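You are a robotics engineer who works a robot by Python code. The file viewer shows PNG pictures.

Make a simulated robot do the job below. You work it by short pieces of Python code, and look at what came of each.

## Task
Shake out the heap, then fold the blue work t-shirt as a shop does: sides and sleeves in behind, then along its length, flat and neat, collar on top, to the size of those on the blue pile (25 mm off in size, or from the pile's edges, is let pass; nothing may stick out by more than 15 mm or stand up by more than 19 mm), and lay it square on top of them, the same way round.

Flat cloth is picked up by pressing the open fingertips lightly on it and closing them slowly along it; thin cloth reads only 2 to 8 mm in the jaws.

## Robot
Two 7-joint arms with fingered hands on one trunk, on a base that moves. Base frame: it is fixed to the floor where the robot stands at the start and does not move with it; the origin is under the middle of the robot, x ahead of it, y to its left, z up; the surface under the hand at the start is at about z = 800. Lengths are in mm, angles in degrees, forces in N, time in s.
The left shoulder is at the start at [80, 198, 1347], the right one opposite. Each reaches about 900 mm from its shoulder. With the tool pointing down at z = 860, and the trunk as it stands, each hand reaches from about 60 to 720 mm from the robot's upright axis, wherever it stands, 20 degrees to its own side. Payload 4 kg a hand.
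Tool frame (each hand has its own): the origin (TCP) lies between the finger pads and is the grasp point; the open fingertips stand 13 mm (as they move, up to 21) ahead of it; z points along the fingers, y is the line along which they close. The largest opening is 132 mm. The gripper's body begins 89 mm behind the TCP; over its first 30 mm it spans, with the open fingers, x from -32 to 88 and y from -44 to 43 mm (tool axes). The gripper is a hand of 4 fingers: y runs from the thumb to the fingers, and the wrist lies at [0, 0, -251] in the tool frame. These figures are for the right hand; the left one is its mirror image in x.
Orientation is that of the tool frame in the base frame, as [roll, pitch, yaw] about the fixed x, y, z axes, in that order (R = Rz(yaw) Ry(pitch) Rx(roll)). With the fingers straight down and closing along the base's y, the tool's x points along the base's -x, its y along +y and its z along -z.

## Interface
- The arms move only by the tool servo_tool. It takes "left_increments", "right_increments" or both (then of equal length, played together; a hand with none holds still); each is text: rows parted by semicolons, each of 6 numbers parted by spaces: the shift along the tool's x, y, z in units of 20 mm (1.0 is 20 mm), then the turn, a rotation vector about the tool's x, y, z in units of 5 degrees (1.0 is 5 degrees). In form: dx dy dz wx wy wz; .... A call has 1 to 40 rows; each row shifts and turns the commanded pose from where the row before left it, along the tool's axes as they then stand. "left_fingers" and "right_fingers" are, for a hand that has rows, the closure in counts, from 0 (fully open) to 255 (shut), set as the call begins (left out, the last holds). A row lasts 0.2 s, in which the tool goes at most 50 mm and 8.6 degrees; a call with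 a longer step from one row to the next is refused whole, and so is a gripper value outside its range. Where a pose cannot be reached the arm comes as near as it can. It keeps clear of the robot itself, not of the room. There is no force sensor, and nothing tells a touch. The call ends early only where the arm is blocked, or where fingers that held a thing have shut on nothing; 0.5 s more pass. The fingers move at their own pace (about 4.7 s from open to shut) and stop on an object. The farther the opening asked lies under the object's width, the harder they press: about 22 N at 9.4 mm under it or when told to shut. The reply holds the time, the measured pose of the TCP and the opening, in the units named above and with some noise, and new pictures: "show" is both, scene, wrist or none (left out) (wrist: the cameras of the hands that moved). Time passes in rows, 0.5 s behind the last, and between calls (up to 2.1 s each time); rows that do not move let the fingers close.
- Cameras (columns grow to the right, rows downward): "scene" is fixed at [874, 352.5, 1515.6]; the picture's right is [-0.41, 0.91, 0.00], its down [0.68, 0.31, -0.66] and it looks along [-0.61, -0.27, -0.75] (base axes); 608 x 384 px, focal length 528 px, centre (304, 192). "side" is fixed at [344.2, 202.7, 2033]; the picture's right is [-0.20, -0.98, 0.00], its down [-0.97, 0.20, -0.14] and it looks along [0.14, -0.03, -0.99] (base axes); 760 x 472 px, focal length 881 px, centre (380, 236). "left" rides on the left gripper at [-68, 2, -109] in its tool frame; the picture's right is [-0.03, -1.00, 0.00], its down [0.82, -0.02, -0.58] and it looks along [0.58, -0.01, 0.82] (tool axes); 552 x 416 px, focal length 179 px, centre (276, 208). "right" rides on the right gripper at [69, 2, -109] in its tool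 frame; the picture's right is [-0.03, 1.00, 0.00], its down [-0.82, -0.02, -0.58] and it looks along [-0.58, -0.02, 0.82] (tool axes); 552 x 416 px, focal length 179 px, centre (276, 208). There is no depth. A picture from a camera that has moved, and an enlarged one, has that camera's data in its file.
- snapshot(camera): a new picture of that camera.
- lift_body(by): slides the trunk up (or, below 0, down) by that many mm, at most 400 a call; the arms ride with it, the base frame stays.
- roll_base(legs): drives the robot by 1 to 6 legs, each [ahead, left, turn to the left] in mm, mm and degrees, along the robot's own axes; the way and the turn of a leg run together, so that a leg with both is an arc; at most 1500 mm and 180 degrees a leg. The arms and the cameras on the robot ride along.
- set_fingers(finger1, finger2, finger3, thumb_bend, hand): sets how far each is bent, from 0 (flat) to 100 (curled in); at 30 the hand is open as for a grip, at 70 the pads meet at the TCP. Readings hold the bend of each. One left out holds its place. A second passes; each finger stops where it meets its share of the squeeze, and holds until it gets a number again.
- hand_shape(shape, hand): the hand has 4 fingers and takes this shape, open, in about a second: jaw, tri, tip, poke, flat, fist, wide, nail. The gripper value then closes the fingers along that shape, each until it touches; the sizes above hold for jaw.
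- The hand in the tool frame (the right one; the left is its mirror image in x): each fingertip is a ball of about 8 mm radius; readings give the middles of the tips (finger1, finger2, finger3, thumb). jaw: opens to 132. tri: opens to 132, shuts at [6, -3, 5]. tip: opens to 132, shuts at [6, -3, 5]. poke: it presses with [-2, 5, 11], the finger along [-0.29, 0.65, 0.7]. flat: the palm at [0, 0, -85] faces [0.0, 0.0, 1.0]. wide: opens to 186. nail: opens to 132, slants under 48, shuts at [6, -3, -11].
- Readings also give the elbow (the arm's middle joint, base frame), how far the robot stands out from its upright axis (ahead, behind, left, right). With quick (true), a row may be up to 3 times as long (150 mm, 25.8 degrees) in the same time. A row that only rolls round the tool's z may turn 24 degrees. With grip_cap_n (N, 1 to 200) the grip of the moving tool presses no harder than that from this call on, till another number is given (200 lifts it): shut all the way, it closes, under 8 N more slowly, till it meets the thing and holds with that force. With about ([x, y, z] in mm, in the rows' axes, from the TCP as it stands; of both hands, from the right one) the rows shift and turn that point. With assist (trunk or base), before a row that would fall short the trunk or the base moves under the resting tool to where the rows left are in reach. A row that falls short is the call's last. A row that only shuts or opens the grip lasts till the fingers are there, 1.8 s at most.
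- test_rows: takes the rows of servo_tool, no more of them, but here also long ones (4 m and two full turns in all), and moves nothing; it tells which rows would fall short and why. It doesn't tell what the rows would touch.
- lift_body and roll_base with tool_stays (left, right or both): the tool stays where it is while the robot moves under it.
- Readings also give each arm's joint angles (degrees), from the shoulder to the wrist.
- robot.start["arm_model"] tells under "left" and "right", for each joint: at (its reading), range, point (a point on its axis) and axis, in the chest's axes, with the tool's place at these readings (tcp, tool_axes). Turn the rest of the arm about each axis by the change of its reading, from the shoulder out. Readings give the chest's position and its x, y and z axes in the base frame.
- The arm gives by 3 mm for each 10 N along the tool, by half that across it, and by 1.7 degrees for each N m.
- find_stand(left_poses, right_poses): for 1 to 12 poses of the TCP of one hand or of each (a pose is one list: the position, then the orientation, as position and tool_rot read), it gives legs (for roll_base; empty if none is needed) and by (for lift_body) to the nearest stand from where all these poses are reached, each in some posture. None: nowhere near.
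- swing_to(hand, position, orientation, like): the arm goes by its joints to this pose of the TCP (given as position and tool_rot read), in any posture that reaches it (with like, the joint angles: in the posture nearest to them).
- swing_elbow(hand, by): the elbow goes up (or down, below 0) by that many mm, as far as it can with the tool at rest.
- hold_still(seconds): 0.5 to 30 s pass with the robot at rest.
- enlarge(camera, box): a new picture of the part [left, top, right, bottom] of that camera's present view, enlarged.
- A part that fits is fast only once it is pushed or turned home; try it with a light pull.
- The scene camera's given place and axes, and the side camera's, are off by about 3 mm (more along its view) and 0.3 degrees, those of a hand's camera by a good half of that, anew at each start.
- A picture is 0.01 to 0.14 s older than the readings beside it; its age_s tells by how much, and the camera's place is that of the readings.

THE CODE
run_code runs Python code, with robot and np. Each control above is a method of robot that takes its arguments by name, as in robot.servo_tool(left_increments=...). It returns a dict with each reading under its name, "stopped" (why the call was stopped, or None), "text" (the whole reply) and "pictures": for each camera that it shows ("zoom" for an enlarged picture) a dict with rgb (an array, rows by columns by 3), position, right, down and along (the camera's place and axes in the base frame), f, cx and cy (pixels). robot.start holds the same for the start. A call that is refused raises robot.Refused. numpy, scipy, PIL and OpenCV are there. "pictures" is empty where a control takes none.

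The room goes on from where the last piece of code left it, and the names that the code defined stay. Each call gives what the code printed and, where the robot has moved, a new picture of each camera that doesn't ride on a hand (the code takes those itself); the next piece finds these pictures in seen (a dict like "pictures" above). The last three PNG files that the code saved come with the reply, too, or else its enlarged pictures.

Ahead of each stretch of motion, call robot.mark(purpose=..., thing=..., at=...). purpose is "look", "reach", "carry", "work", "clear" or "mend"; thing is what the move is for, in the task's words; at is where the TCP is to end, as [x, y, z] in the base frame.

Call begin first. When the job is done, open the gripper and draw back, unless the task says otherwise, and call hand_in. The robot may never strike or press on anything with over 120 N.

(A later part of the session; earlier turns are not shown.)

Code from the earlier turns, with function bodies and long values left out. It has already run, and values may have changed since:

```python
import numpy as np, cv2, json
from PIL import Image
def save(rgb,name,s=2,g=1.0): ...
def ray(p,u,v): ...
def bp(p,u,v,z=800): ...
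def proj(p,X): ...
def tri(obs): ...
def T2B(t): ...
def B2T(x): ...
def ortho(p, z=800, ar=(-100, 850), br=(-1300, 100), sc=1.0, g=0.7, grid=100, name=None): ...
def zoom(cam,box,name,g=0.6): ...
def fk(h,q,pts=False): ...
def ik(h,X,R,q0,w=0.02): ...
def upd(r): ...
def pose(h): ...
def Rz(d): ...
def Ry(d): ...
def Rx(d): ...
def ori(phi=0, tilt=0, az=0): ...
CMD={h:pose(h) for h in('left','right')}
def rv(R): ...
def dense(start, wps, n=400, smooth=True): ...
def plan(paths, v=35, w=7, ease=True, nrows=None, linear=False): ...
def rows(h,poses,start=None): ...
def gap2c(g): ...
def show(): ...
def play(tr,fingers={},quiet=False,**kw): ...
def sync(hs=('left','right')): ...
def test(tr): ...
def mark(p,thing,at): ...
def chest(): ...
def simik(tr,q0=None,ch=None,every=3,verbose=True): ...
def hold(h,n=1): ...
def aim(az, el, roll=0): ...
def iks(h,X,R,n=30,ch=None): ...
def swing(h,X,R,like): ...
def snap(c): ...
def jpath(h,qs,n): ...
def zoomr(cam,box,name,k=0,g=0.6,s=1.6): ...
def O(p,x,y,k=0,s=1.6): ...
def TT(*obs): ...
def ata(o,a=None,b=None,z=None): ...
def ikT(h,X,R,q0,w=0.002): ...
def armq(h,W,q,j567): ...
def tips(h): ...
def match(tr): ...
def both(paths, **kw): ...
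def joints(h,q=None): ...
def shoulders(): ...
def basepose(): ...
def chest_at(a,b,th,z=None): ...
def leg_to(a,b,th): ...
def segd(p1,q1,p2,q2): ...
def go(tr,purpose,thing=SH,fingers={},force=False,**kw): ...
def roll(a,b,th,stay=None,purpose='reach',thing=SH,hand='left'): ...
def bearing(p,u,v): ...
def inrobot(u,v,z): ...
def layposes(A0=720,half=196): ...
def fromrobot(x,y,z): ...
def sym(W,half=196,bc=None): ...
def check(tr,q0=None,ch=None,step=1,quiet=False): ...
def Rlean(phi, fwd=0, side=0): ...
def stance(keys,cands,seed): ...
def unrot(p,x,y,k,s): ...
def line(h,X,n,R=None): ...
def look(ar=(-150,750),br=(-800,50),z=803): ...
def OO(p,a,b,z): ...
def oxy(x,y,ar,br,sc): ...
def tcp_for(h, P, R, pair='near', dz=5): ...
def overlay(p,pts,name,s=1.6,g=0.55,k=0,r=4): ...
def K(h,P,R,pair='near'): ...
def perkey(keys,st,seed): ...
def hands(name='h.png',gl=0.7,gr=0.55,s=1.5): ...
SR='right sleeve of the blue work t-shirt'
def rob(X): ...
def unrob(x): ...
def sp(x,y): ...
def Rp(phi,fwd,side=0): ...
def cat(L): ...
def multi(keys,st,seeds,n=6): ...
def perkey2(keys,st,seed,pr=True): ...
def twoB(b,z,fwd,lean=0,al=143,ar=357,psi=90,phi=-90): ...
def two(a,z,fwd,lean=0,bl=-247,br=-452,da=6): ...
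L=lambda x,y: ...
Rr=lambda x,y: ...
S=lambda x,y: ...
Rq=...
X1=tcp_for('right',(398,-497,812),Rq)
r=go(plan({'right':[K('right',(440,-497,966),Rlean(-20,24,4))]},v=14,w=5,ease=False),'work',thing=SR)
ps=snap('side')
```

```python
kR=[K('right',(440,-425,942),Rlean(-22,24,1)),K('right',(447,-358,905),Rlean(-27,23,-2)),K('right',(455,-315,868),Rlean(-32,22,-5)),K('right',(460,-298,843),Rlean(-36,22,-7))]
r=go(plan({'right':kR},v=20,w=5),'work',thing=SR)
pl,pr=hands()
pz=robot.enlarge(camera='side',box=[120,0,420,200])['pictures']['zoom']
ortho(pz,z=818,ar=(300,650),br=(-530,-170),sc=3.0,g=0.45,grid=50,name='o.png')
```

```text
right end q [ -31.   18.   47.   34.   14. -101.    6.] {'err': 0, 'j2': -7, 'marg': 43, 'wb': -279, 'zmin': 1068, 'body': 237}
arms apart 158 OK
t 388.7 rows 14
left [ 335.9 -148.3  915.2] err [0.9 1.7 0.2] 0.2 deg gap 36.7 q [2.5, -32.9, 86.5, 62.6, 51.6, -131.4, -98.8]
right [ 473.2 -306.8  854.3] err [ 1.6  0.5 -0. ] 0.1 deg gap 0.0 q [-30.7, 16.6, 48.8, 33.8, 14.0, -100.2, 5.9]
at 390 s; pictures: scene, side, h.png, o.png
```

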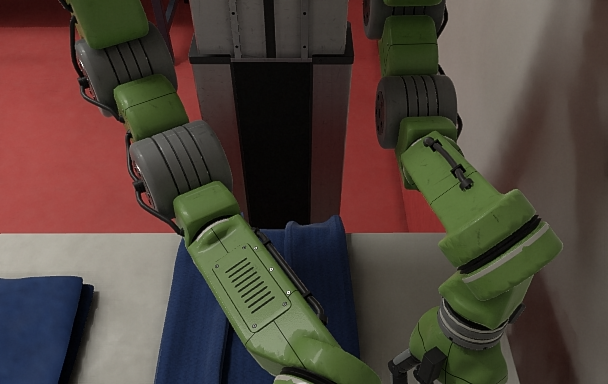

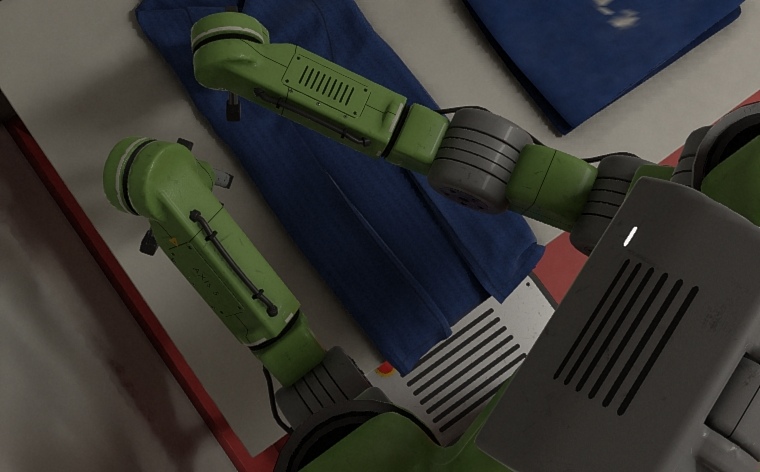

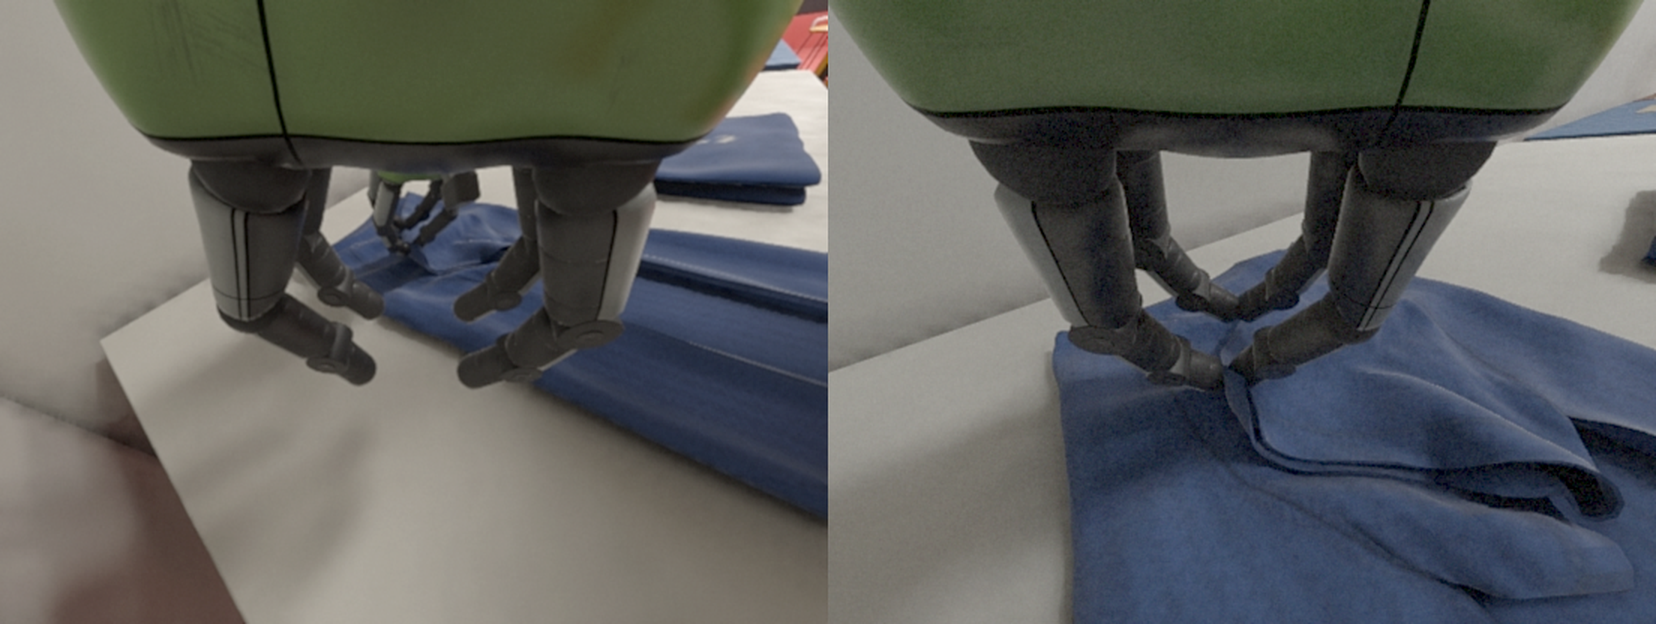

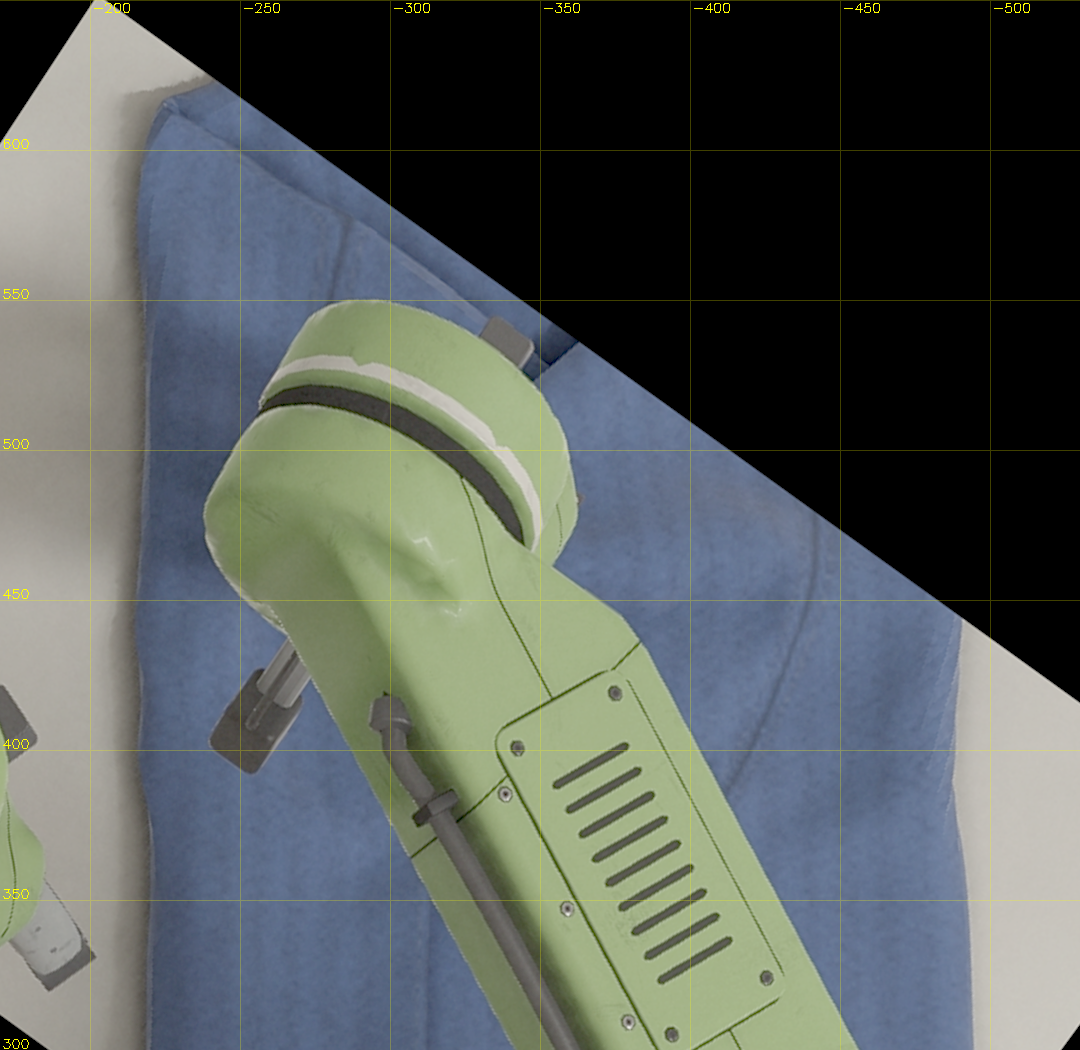

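```python
pzl=zoomr('left',[190,220,320,300],'l0.png',k=2,g=0.55,s=1.8)
ortho(pr,z=818,ar=(320,660),br=(-520,-190),sc=3,g=0.5,grid=50,name='r.png')
```

```text
at 390 s; pictures: l0.png, r.png
```

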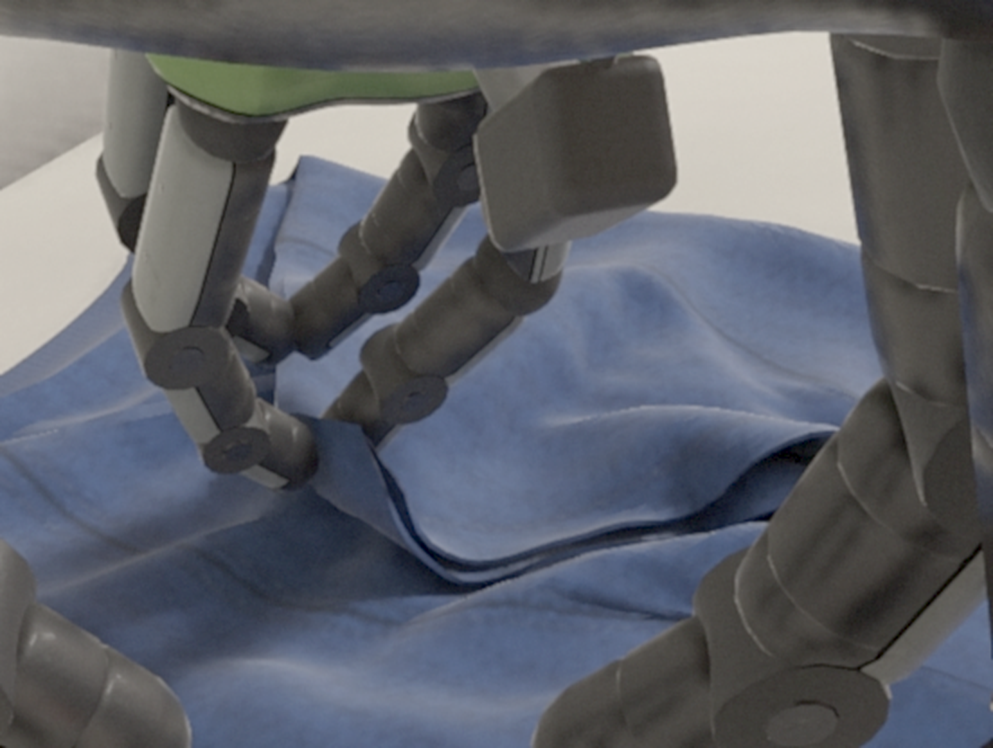

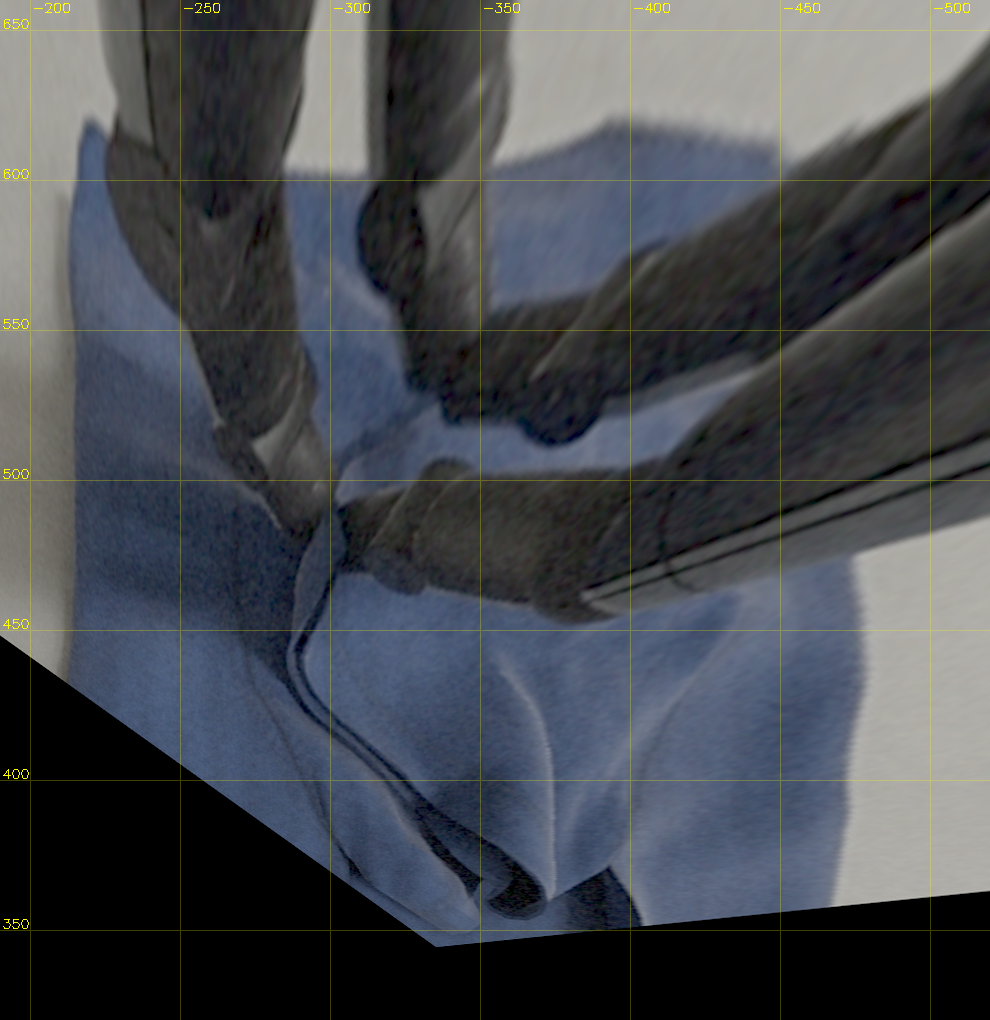

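```python
R3=Rlean(-36,22,-7)
r=go(plan({'right':[K('right',(463,-282,827),R3)]},v=8,w=4,ease=False),'work',thing=SR)
if r: r=go({'right':line('right',CMD['right'][0]+[5,5,6],6)},'clear',thing=SR,fingers={'right':gap2c(36)})
if r:
    t=both({'right':[((482,-288,885),Rlean(-38,22,-5)),((440,-370,920),Rlean(-62,22,0)),((395,-458,920),Rp(-90,24,3))],'left':[((395,-250,920),Rp(90,24,-3))]},v=30,w=7)
    t['left']=hold('left',4)+plan({'left':[((395,-250,920),Rp(90,24,-3))]},nrows=len(t['right'])-4)['left']
    r=go(t,'reach',thing='hem of the blue work t-shirt')
    pl,pr=hands()
    pz=robot.enlarge(camera='side',box=[120,0,420,200])['pictures']['zoom']
    ortho(pz,z=818,ar=(300,650),br=(-530,-170),sc=3.0,g=0.45,grid=50,name='o.png')
```

```text
right end q [-32.  21.  44.  31.  12. -96.   7.] {'err': 0, 'j2': 18, 'marg': 65, 'wb': -263, 'zmin': 1070, 'body': 258}
arms apart 144 OK
t 391.3 rows 3
left [ 336.  -148.2  915.1] err [1.  1.8 0.1] 0.2 deg gap 36.7 q [2.5, -32.9, 86.5, 62.6, 51.5, -131.4, -98.8]
right [ 475.8 -291.5  837.3] err [ 1.2 -0.2 -1. ] 0.2 deg gap 0.0 q [-32.0, 20.5, 44.2, 31.0, 11.8, -96.5, 6.4]
right end q [-32.  23.  43.  29.  12. -96.   7.] {'err': 0, 'j2': 22, 'marg': 68, 'wb': -258, 'zmin': 1071, 'body': 259}
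arms apart 143 OK
t 393.0 rows 6
left [ 336.  -148.2  915.1] err [1.  1.8 0.1] 0.2 deg gap 36.7 q [2.5, -32.9, 86.5, 62.6, 51.6, -131.4, -98.8]
right [ 480.7 -286.   844.4] err [1.1 0.3 0.1] 0.2 deg gap 37.8 q [-32.2, 22.6, 43.4, 29.9, 11.9, -96.7, 6.7]
right end q [ -12.  -27.   81.   60.   34. -111.   46.] {'err': 0, 'j2': -27, 'marg': 52, 'wb': -259, 'zmin': 1054, 'body': 226}
left end q [ -13.  -21.   71.   68.   36. -116. -130.] {'err': 0, 'j2': -33, 'marg': 33, 'wb': -137, 'zmin': 1035, 'body': 201}
arms apart 145 OK
t 396.3 rows 12
left [ 395.7 -249.3  920. ] err [0.7 0.7 0. ] 0.2 deg gap 36.7 q [-13.1, -21.5, 71.4, 68.8, 36.6, -116.5, -129.5]
right [ 396.1 -458.4  920.1] err [ 1.1 -0.4  0.1] 0.3 deg gap 37.8 q [-11.6, -28.0, 83.4, 58.9, 33.6, -109.8, 45.9]
at 396 s; pictures: scene, side, h.png, o.png
```

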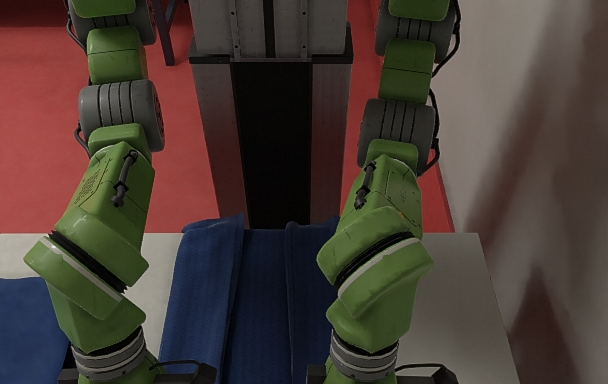

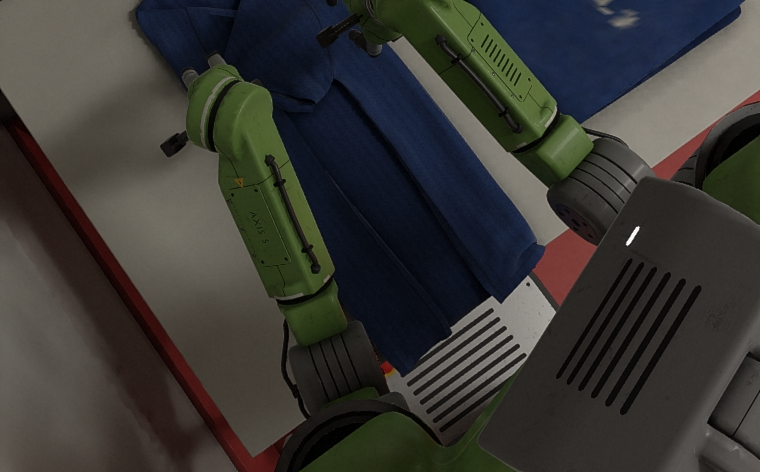

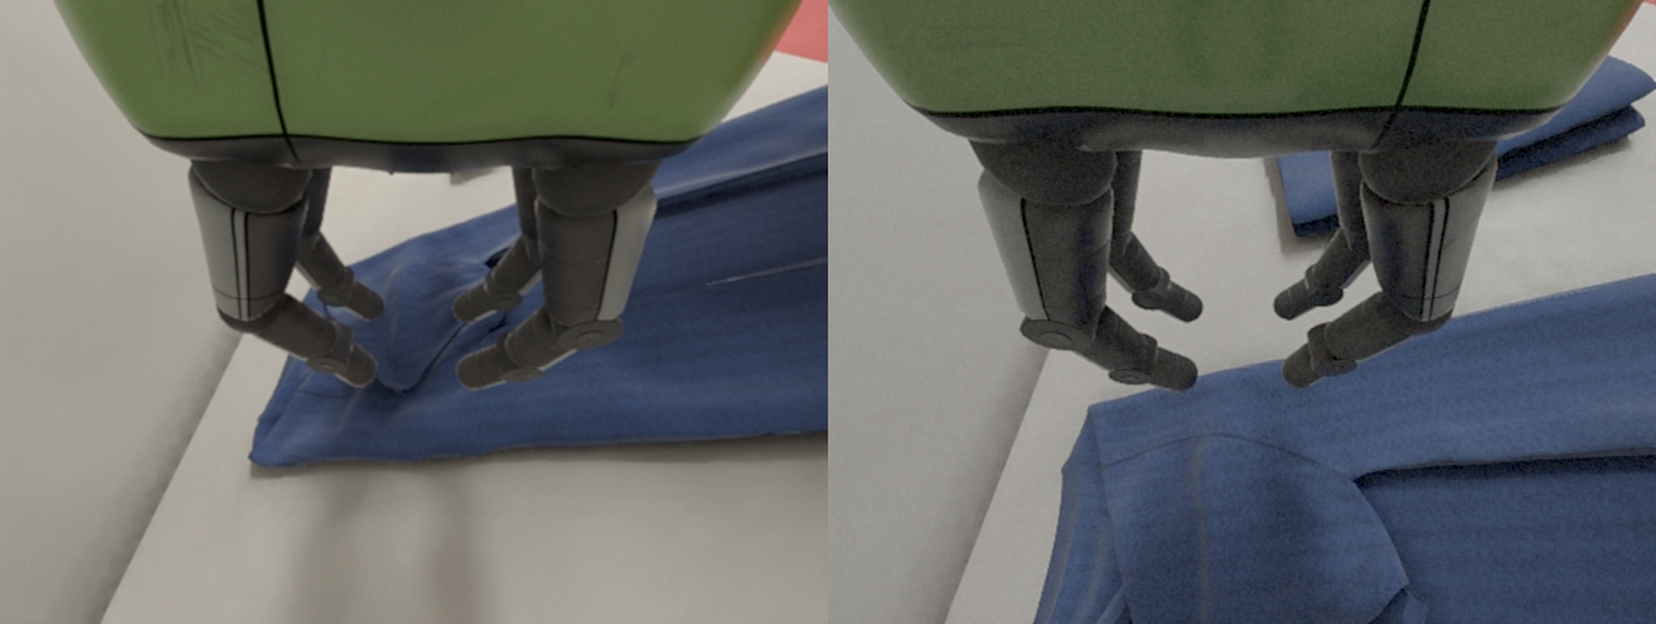

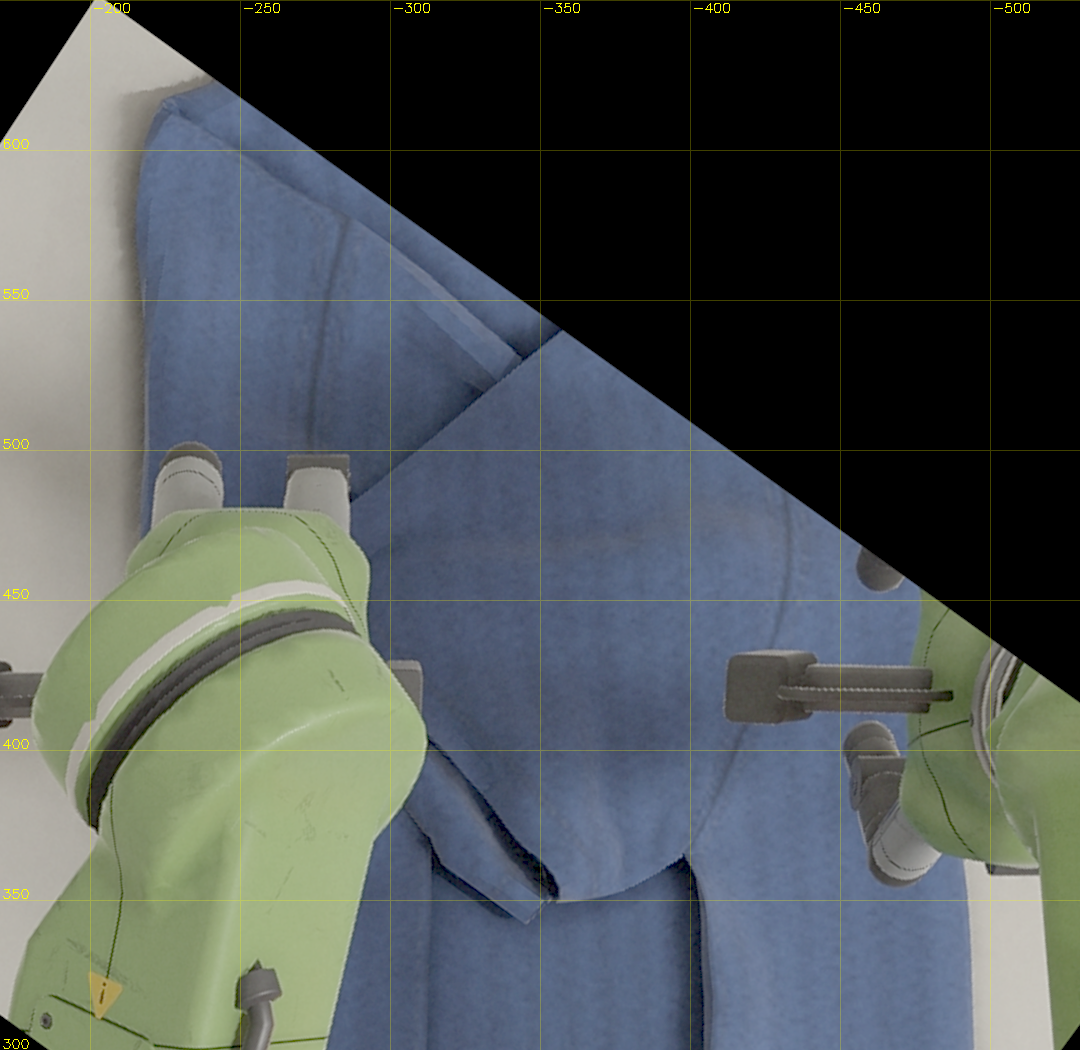

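```python
pzr=zoomr('right',[330,0,450,170],'r0.png',k=2,g=0.5,s=1.6)
pzl=zoomr('left',[310,85,410,225],'l0.png',k=2,g=0.55,s=1.6)
i1=ortho(pzl,z=808,ar=(520,700),br=(-360,-180),sc=4,g=0.6,grid=20)
i2=ortho(pzr,z=808,ar=(520,700),br=(-520,-300),sc=4,g=0.55,grid=20)
Image.fromarray(np.hstack([i1,i2])).save('o.png')
```

```text
at 396 s; pictures: r0.png, l0.png, o.png
```

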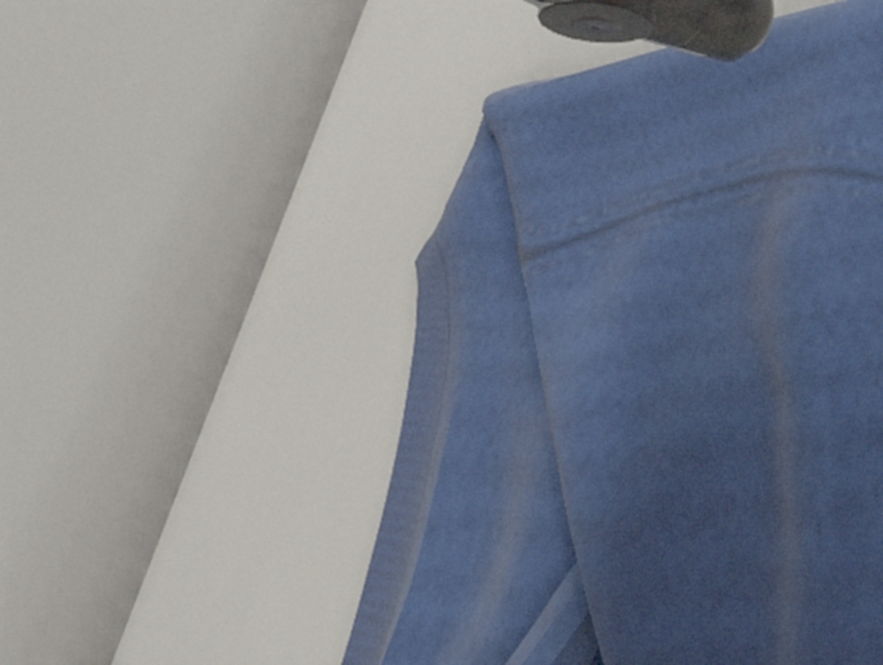

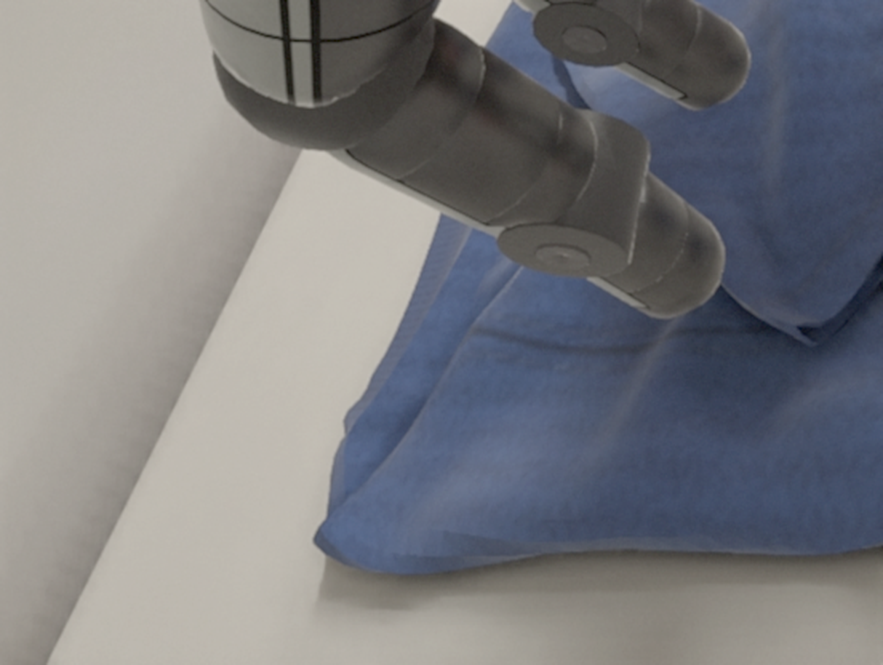

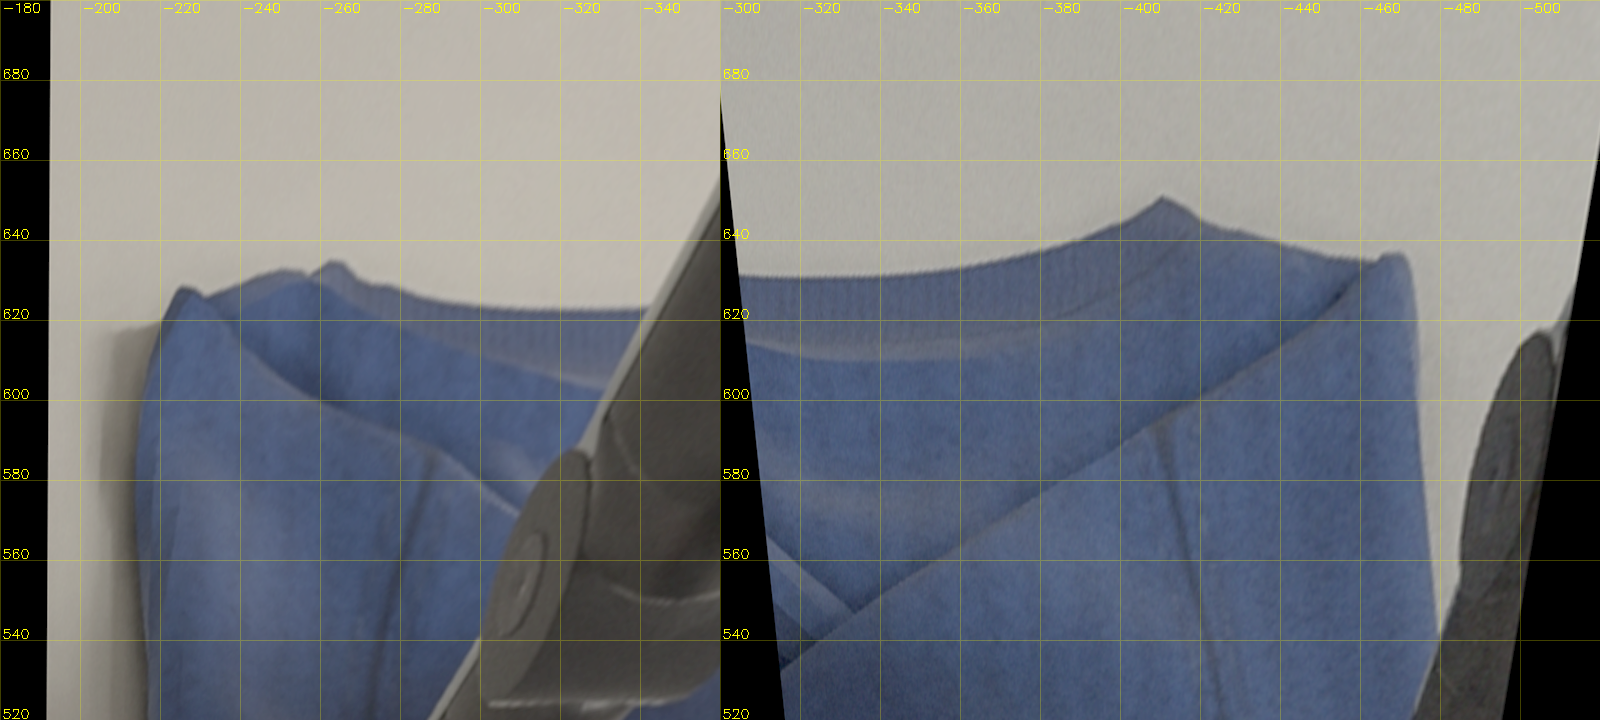

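```python
Rd=Rp(-90,22,0);yy=8+37.8/2
off=min([Rd@np.array([0,s*yy,5]) for s in(1,-1)],key=lambda v:v[2]);print(off)
A=np.array([556,-420,815.5])-off;B=np.array([560,-447,815.5])-off
r=go(plan({'right':[((520,-425,880),Rd),(A+[0,0,14],Rd)]},v=26,w=5),'mend',thing='right shoulder fold of the blue work t-shirt')
if r:
    r=go({'right':line('right',A,3)+plan({'right':[(B,Rd)]},nrows=1,ease=False)['right'][:0]},'mend',thing='right shoulder fold of the blue work t-shirt')
    print(tips('right'))
    r=go({'right':line('right',B,5)},'mend',thing='right shoulder fold of the blue work t-shirt')
    print(tips('right'))
    pl,pr=hands()
    ortho(pr,z=810,ar=(440,700),br=(-540,-340),sc=4,g=0.55,grid=20,name='o.png')
```

```text
[-23.1  -0.  -14.7]
right end q [-13.  35.  34.  22.  18. -82.  37.] {'err': 0, 'j2': -25, 'marg': 55, 'wb': -420, 'zmin': 1058, 'body': 227}
arms apart 196 OK
t 398.7 rows 10
left [ 395.7 -249.1  920. ] err [0.7 0.9 0. ] 0.2 deg gap 36.7 q [-13.1, -21.7, 71.6, 69.1, 36.6, -116.5, -129.4]
right [ 580.9 -420.5  844.2] err [ 1.9 -0.5 -0. ] 0.3 deg gap 37.8 q [-12.7, 34.4, 36.0, 20.4, 18.3, -82.1, 37.0]
right end q [-13.  36.  33.  20.  17. -79.  37.] {'err': 0, 'j2': 35, 'marg': 83, 'wb': -420, 'zmin': 1063, 'body': 299}
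arms apart 208 OK
t 399.6 rows 3
left [ 395.8 -249.1  920. ] err [0.8 0.9 0. ] 0.2 deg gap 36.7 q [-13.1, -21.7, 71.6, 69.1, 36.7, -116.5, -129.4]
right [ 580.4 -419.9  830. ] err [ 1.4  0.1 -0.2] 0.4 deg gap 37.8 q [-12.8, 35.1, 33.6, 20.2, 17.3, -79.7, 36.3]
[[ 607.  -402.4  835.8]
 [ 606.8 -438.3  835.6]
 [ 558.3 -437.9  815.8]
 [ 557.6 -401.6  815.6]]
right end q [-10.  35.  33.  20.  18. -79.  34.] {'err': 0, 'j2': 35, 'marg': 85, 'wb': -425, 'zmin': 1063, 'body': 301}
arms apart 212 OK
t 401.5 rows 5
left [ 395.8 -249.1  920. ] err [0.8 0.9 0. ] 0.2 deg gap 36.7 q [-13.1, -21.7, 71.6, 69.0, 36.7, -116.5, -129.4]
right [ 584.5 -446.5  830.7] err [1.5 0.5 0.5] 0.4 deg gap 37.8 q [-10.1, 34.3, 34.3, 20.6, 18.5, -79.8, 33.4]
[[ 611.1 -428.9  836.5]
 [ 610.9 -464.8  836.3]
 [ 562.4 -464.5  816.5]
 [ 561.7 -428.2  816.3]]
at 402 s; pictures: scene, side, h.png, o.png
```

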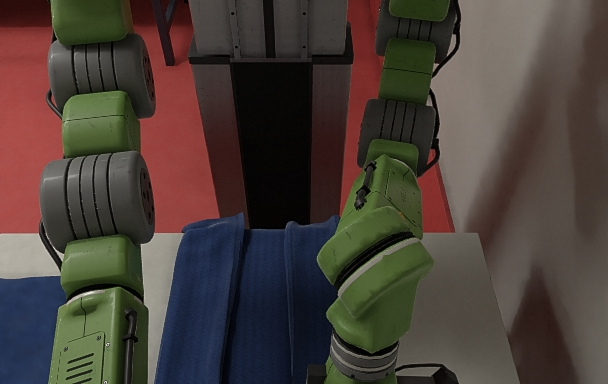

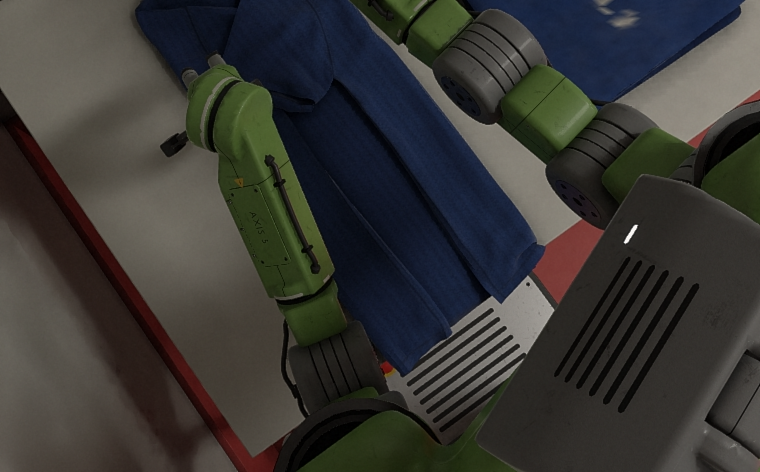

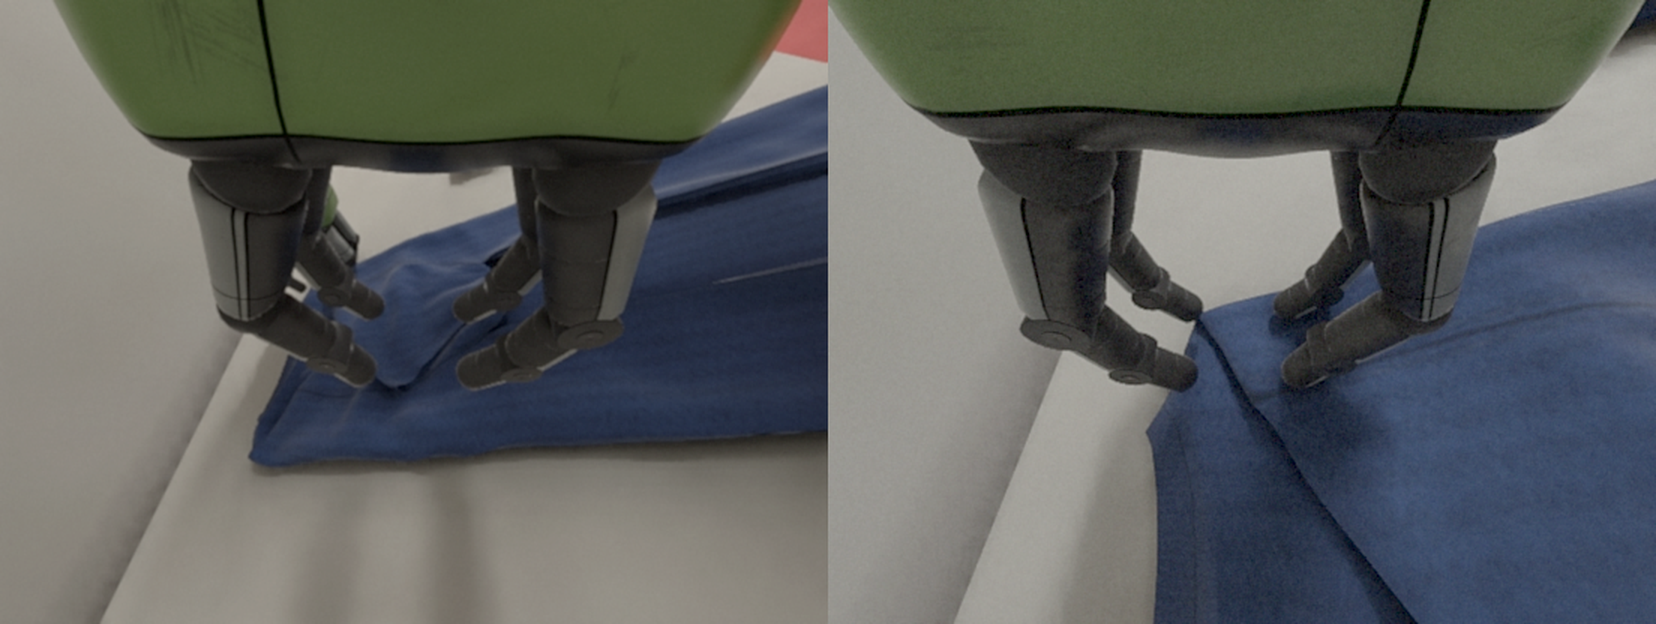

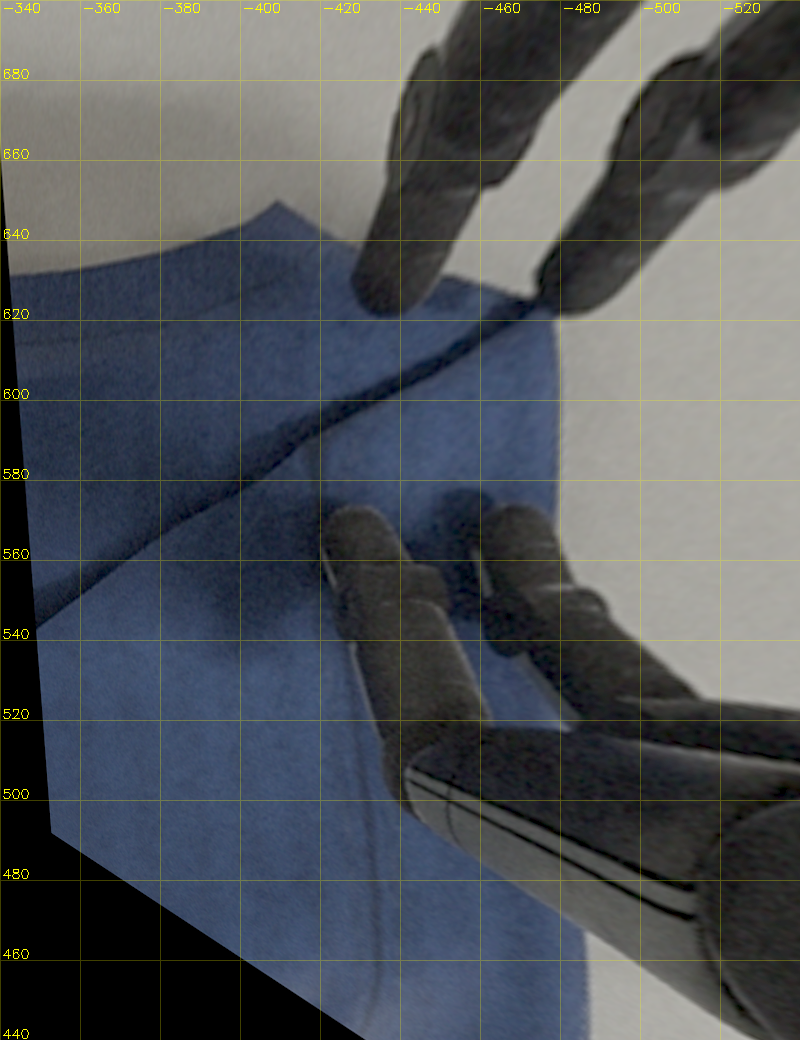

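```python
C=B+[0,0,-2.2];D_=C+[0,-11,0]
r=go({'right':line('right',C,1)+plan({'right':[(C,Rd),(D_,Rd)]},nrows=4,ease=False)['right'][1:]},'mend',thing='right shoulder fold of the blue work t-shirt')
print(tips('right'))
r=go(plan({'right':[(D_+[-4,0,22],Rd),((520,-458,895),Rd),((395,-458,920),Rp(-90,24,3))]},v=28,w=5),'reach',thing='hem of the blue work t-shirt')
pl,pr=hands()
pzr=zoomr('right',[300,0,450,190],'r0.png',k=2,g=0.5,s=1.6)
ortho(pzr,z=812,ar=(440,700),br=(-540,-340),sc=4,g=0.55,grid=20,name='o.png')
```

```text
right end q [ -9.  34.  34.  21.  19. -79.  32.] {'err': 0, 'j2': 34, 'marg': 85, 'wb': -447, 'zmin': 1061, 'body': 303}
arms apart 229 OK
t 402.9 rows 4
left [ 395.7 -249.1  920. ] err [0.7 0.9 0. ] 0.2 deg gap 36.7 q [-13.1, -21.7, 71.6, 69.0, 36.7, -116.5, -129.4]
right [ 584.9 -457.5  828.4] err [1.8 0.5 0.4] 0.3 deg gap 35.6 q [-9.0, 33.9, 34.5, 20.8, 18.9, -79.5, 32.1]
[[ 611.4 -439.9  834.3]
 [ 611.2 -475.9  834. ]
 [ 562.7 -475.4  814.1]
 [ 562.9 -439.4  813.5]]
right end q [ -12.  -28.   84.   58.   33. -109.   46.] {'err': 0, 'j2': -28, 'marg': 55, 'wb': -458, 'zmin': 1059, 'body': 226}
arms apart 208 OK
t 405.7 rows 11
left [ 395.8 -249.3  919.9] err [ 0.8  0.7 -0.1] 0.2 deg gap 36.7 q [-13.1, -21.4, 71.6, 68.8, 36.7, -116.6, -129.4]
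right [ 396.  -457.5  920.2] err [1.  0.5 0.2] 0.3 deg gap 37.4 q [-11.8, -29.0, 85.5, 57.2, 32.8, -108.7, 45.6]
at 406 s; pictures: scene, side, h.png, r0.png, o.png
```

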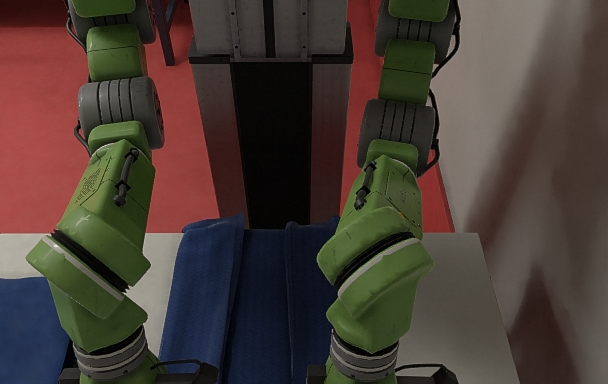

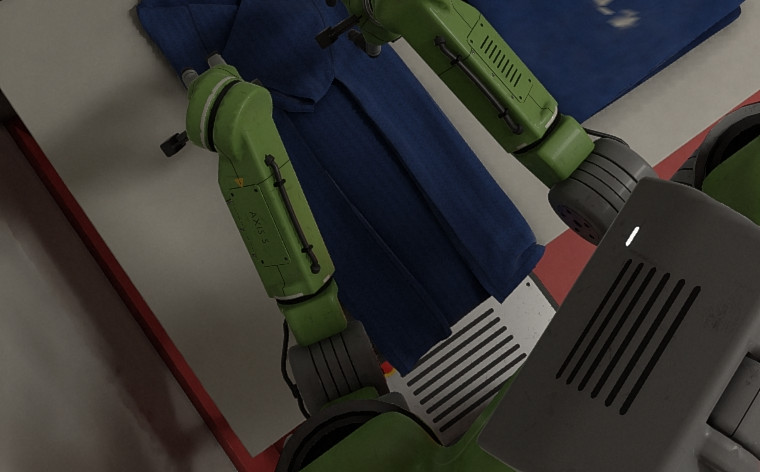

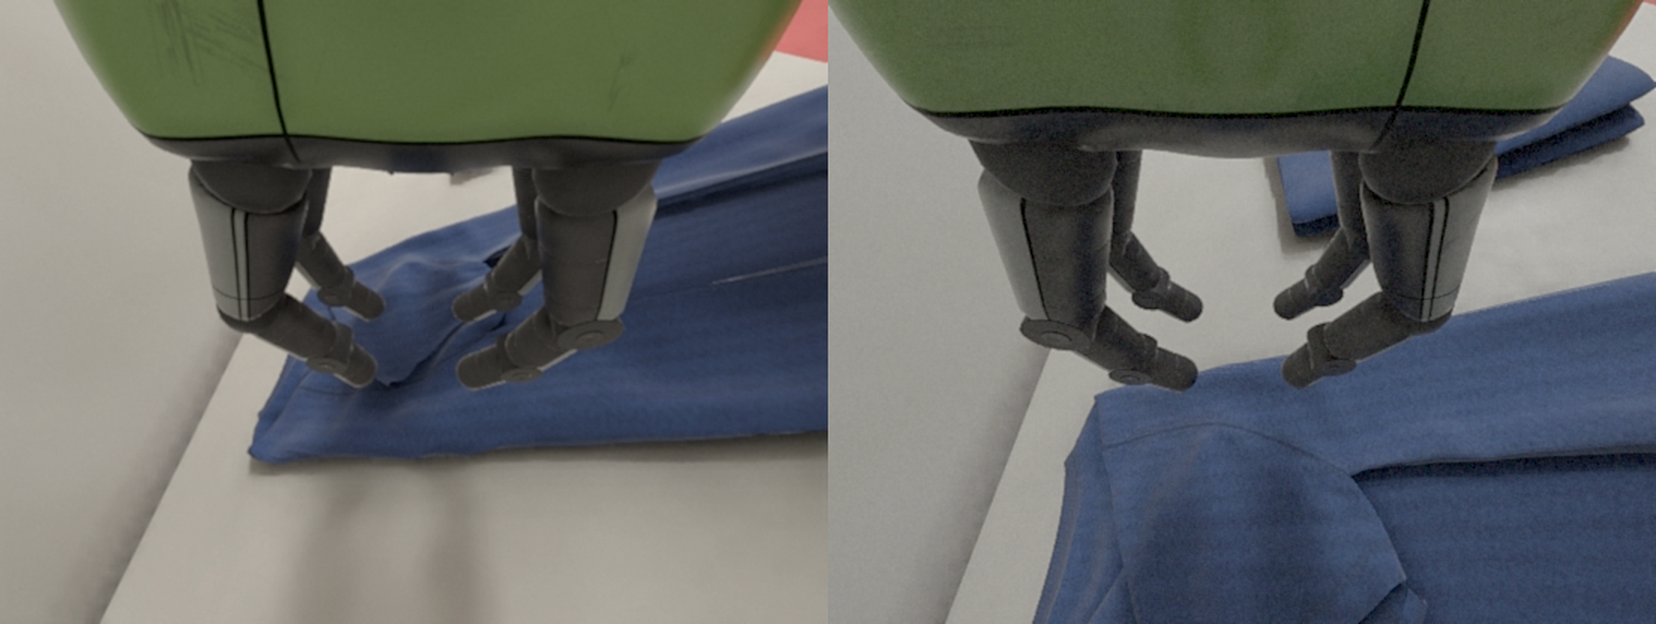

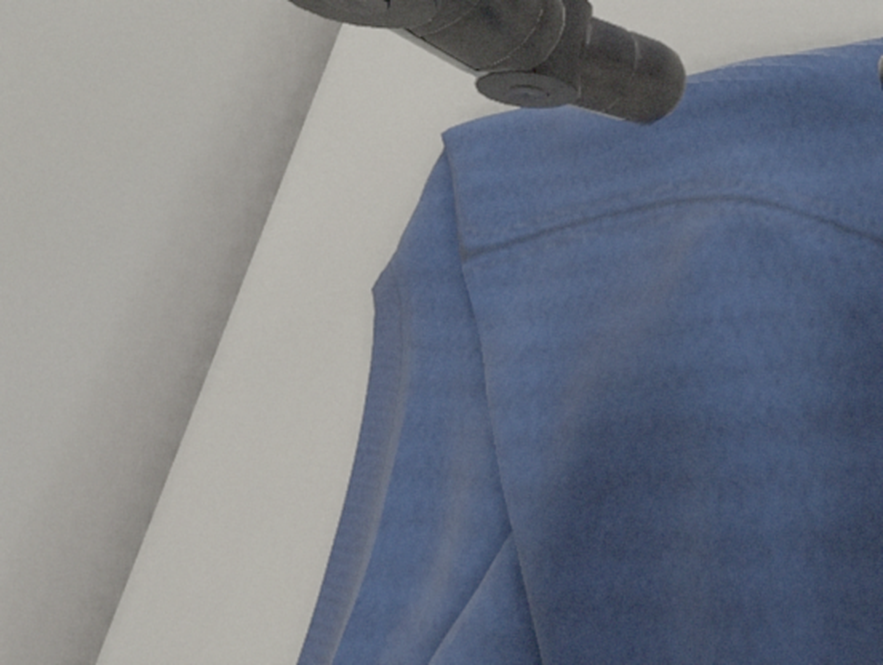

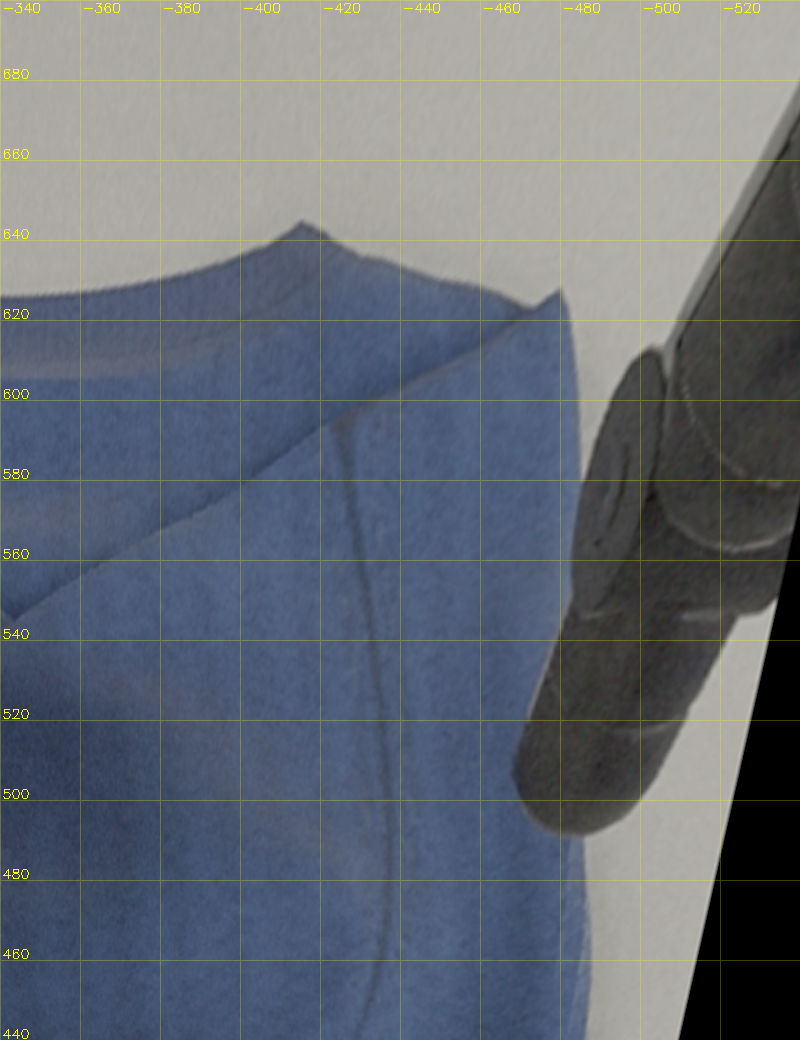

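```python
SHm='hem of the blue work t-shirt'
r=roll(-505,-353,0,purpose='reach',thing=SHm)
pl,pr=hands()
pzs=zoomr('scene',[170,195,370,275],'s.png',k=2,g=0.5,s=1.8)
i1=ortho(pl,z=805,ar=(-70,70),br=(-350,-190),sc=4.5,g=0.6,grid=20)
i2=ortho(pr,z=805,ar=(-70,70),br=(-520,-360),sc=4.5,g=0.55,grid=20)
Image.fromarray(np.hstack([i1,i2])).save('o.png');print(B2T(pl['position']),B2T(pr['position']))
```

```text
leg [-350.7, -2.5, 0.0] stopped None base [-508.  -350.3    0.2] t 408.6
left [  39.7 -252.3  920.3] err [-355.3   -2.3    0.3] 0.1 deg gap 36.7 q [-13.1, -21.3, 71.5, 68.7, 36.7, -116.6, -129.4]
right [  40.1 -459.9  920.4] err [-354.9   -1.9    0.4] 0.3 deg gap 37.4 q [-11.8, -28.9, 85.4, 57.1, 32.9, -108.7, 45.6]
[  -4.7 -178.9 1017. ] [  -3.4 -397.  1023.8]
at 409 s; pictures: scene, side, h.png, s.png, o.png
```

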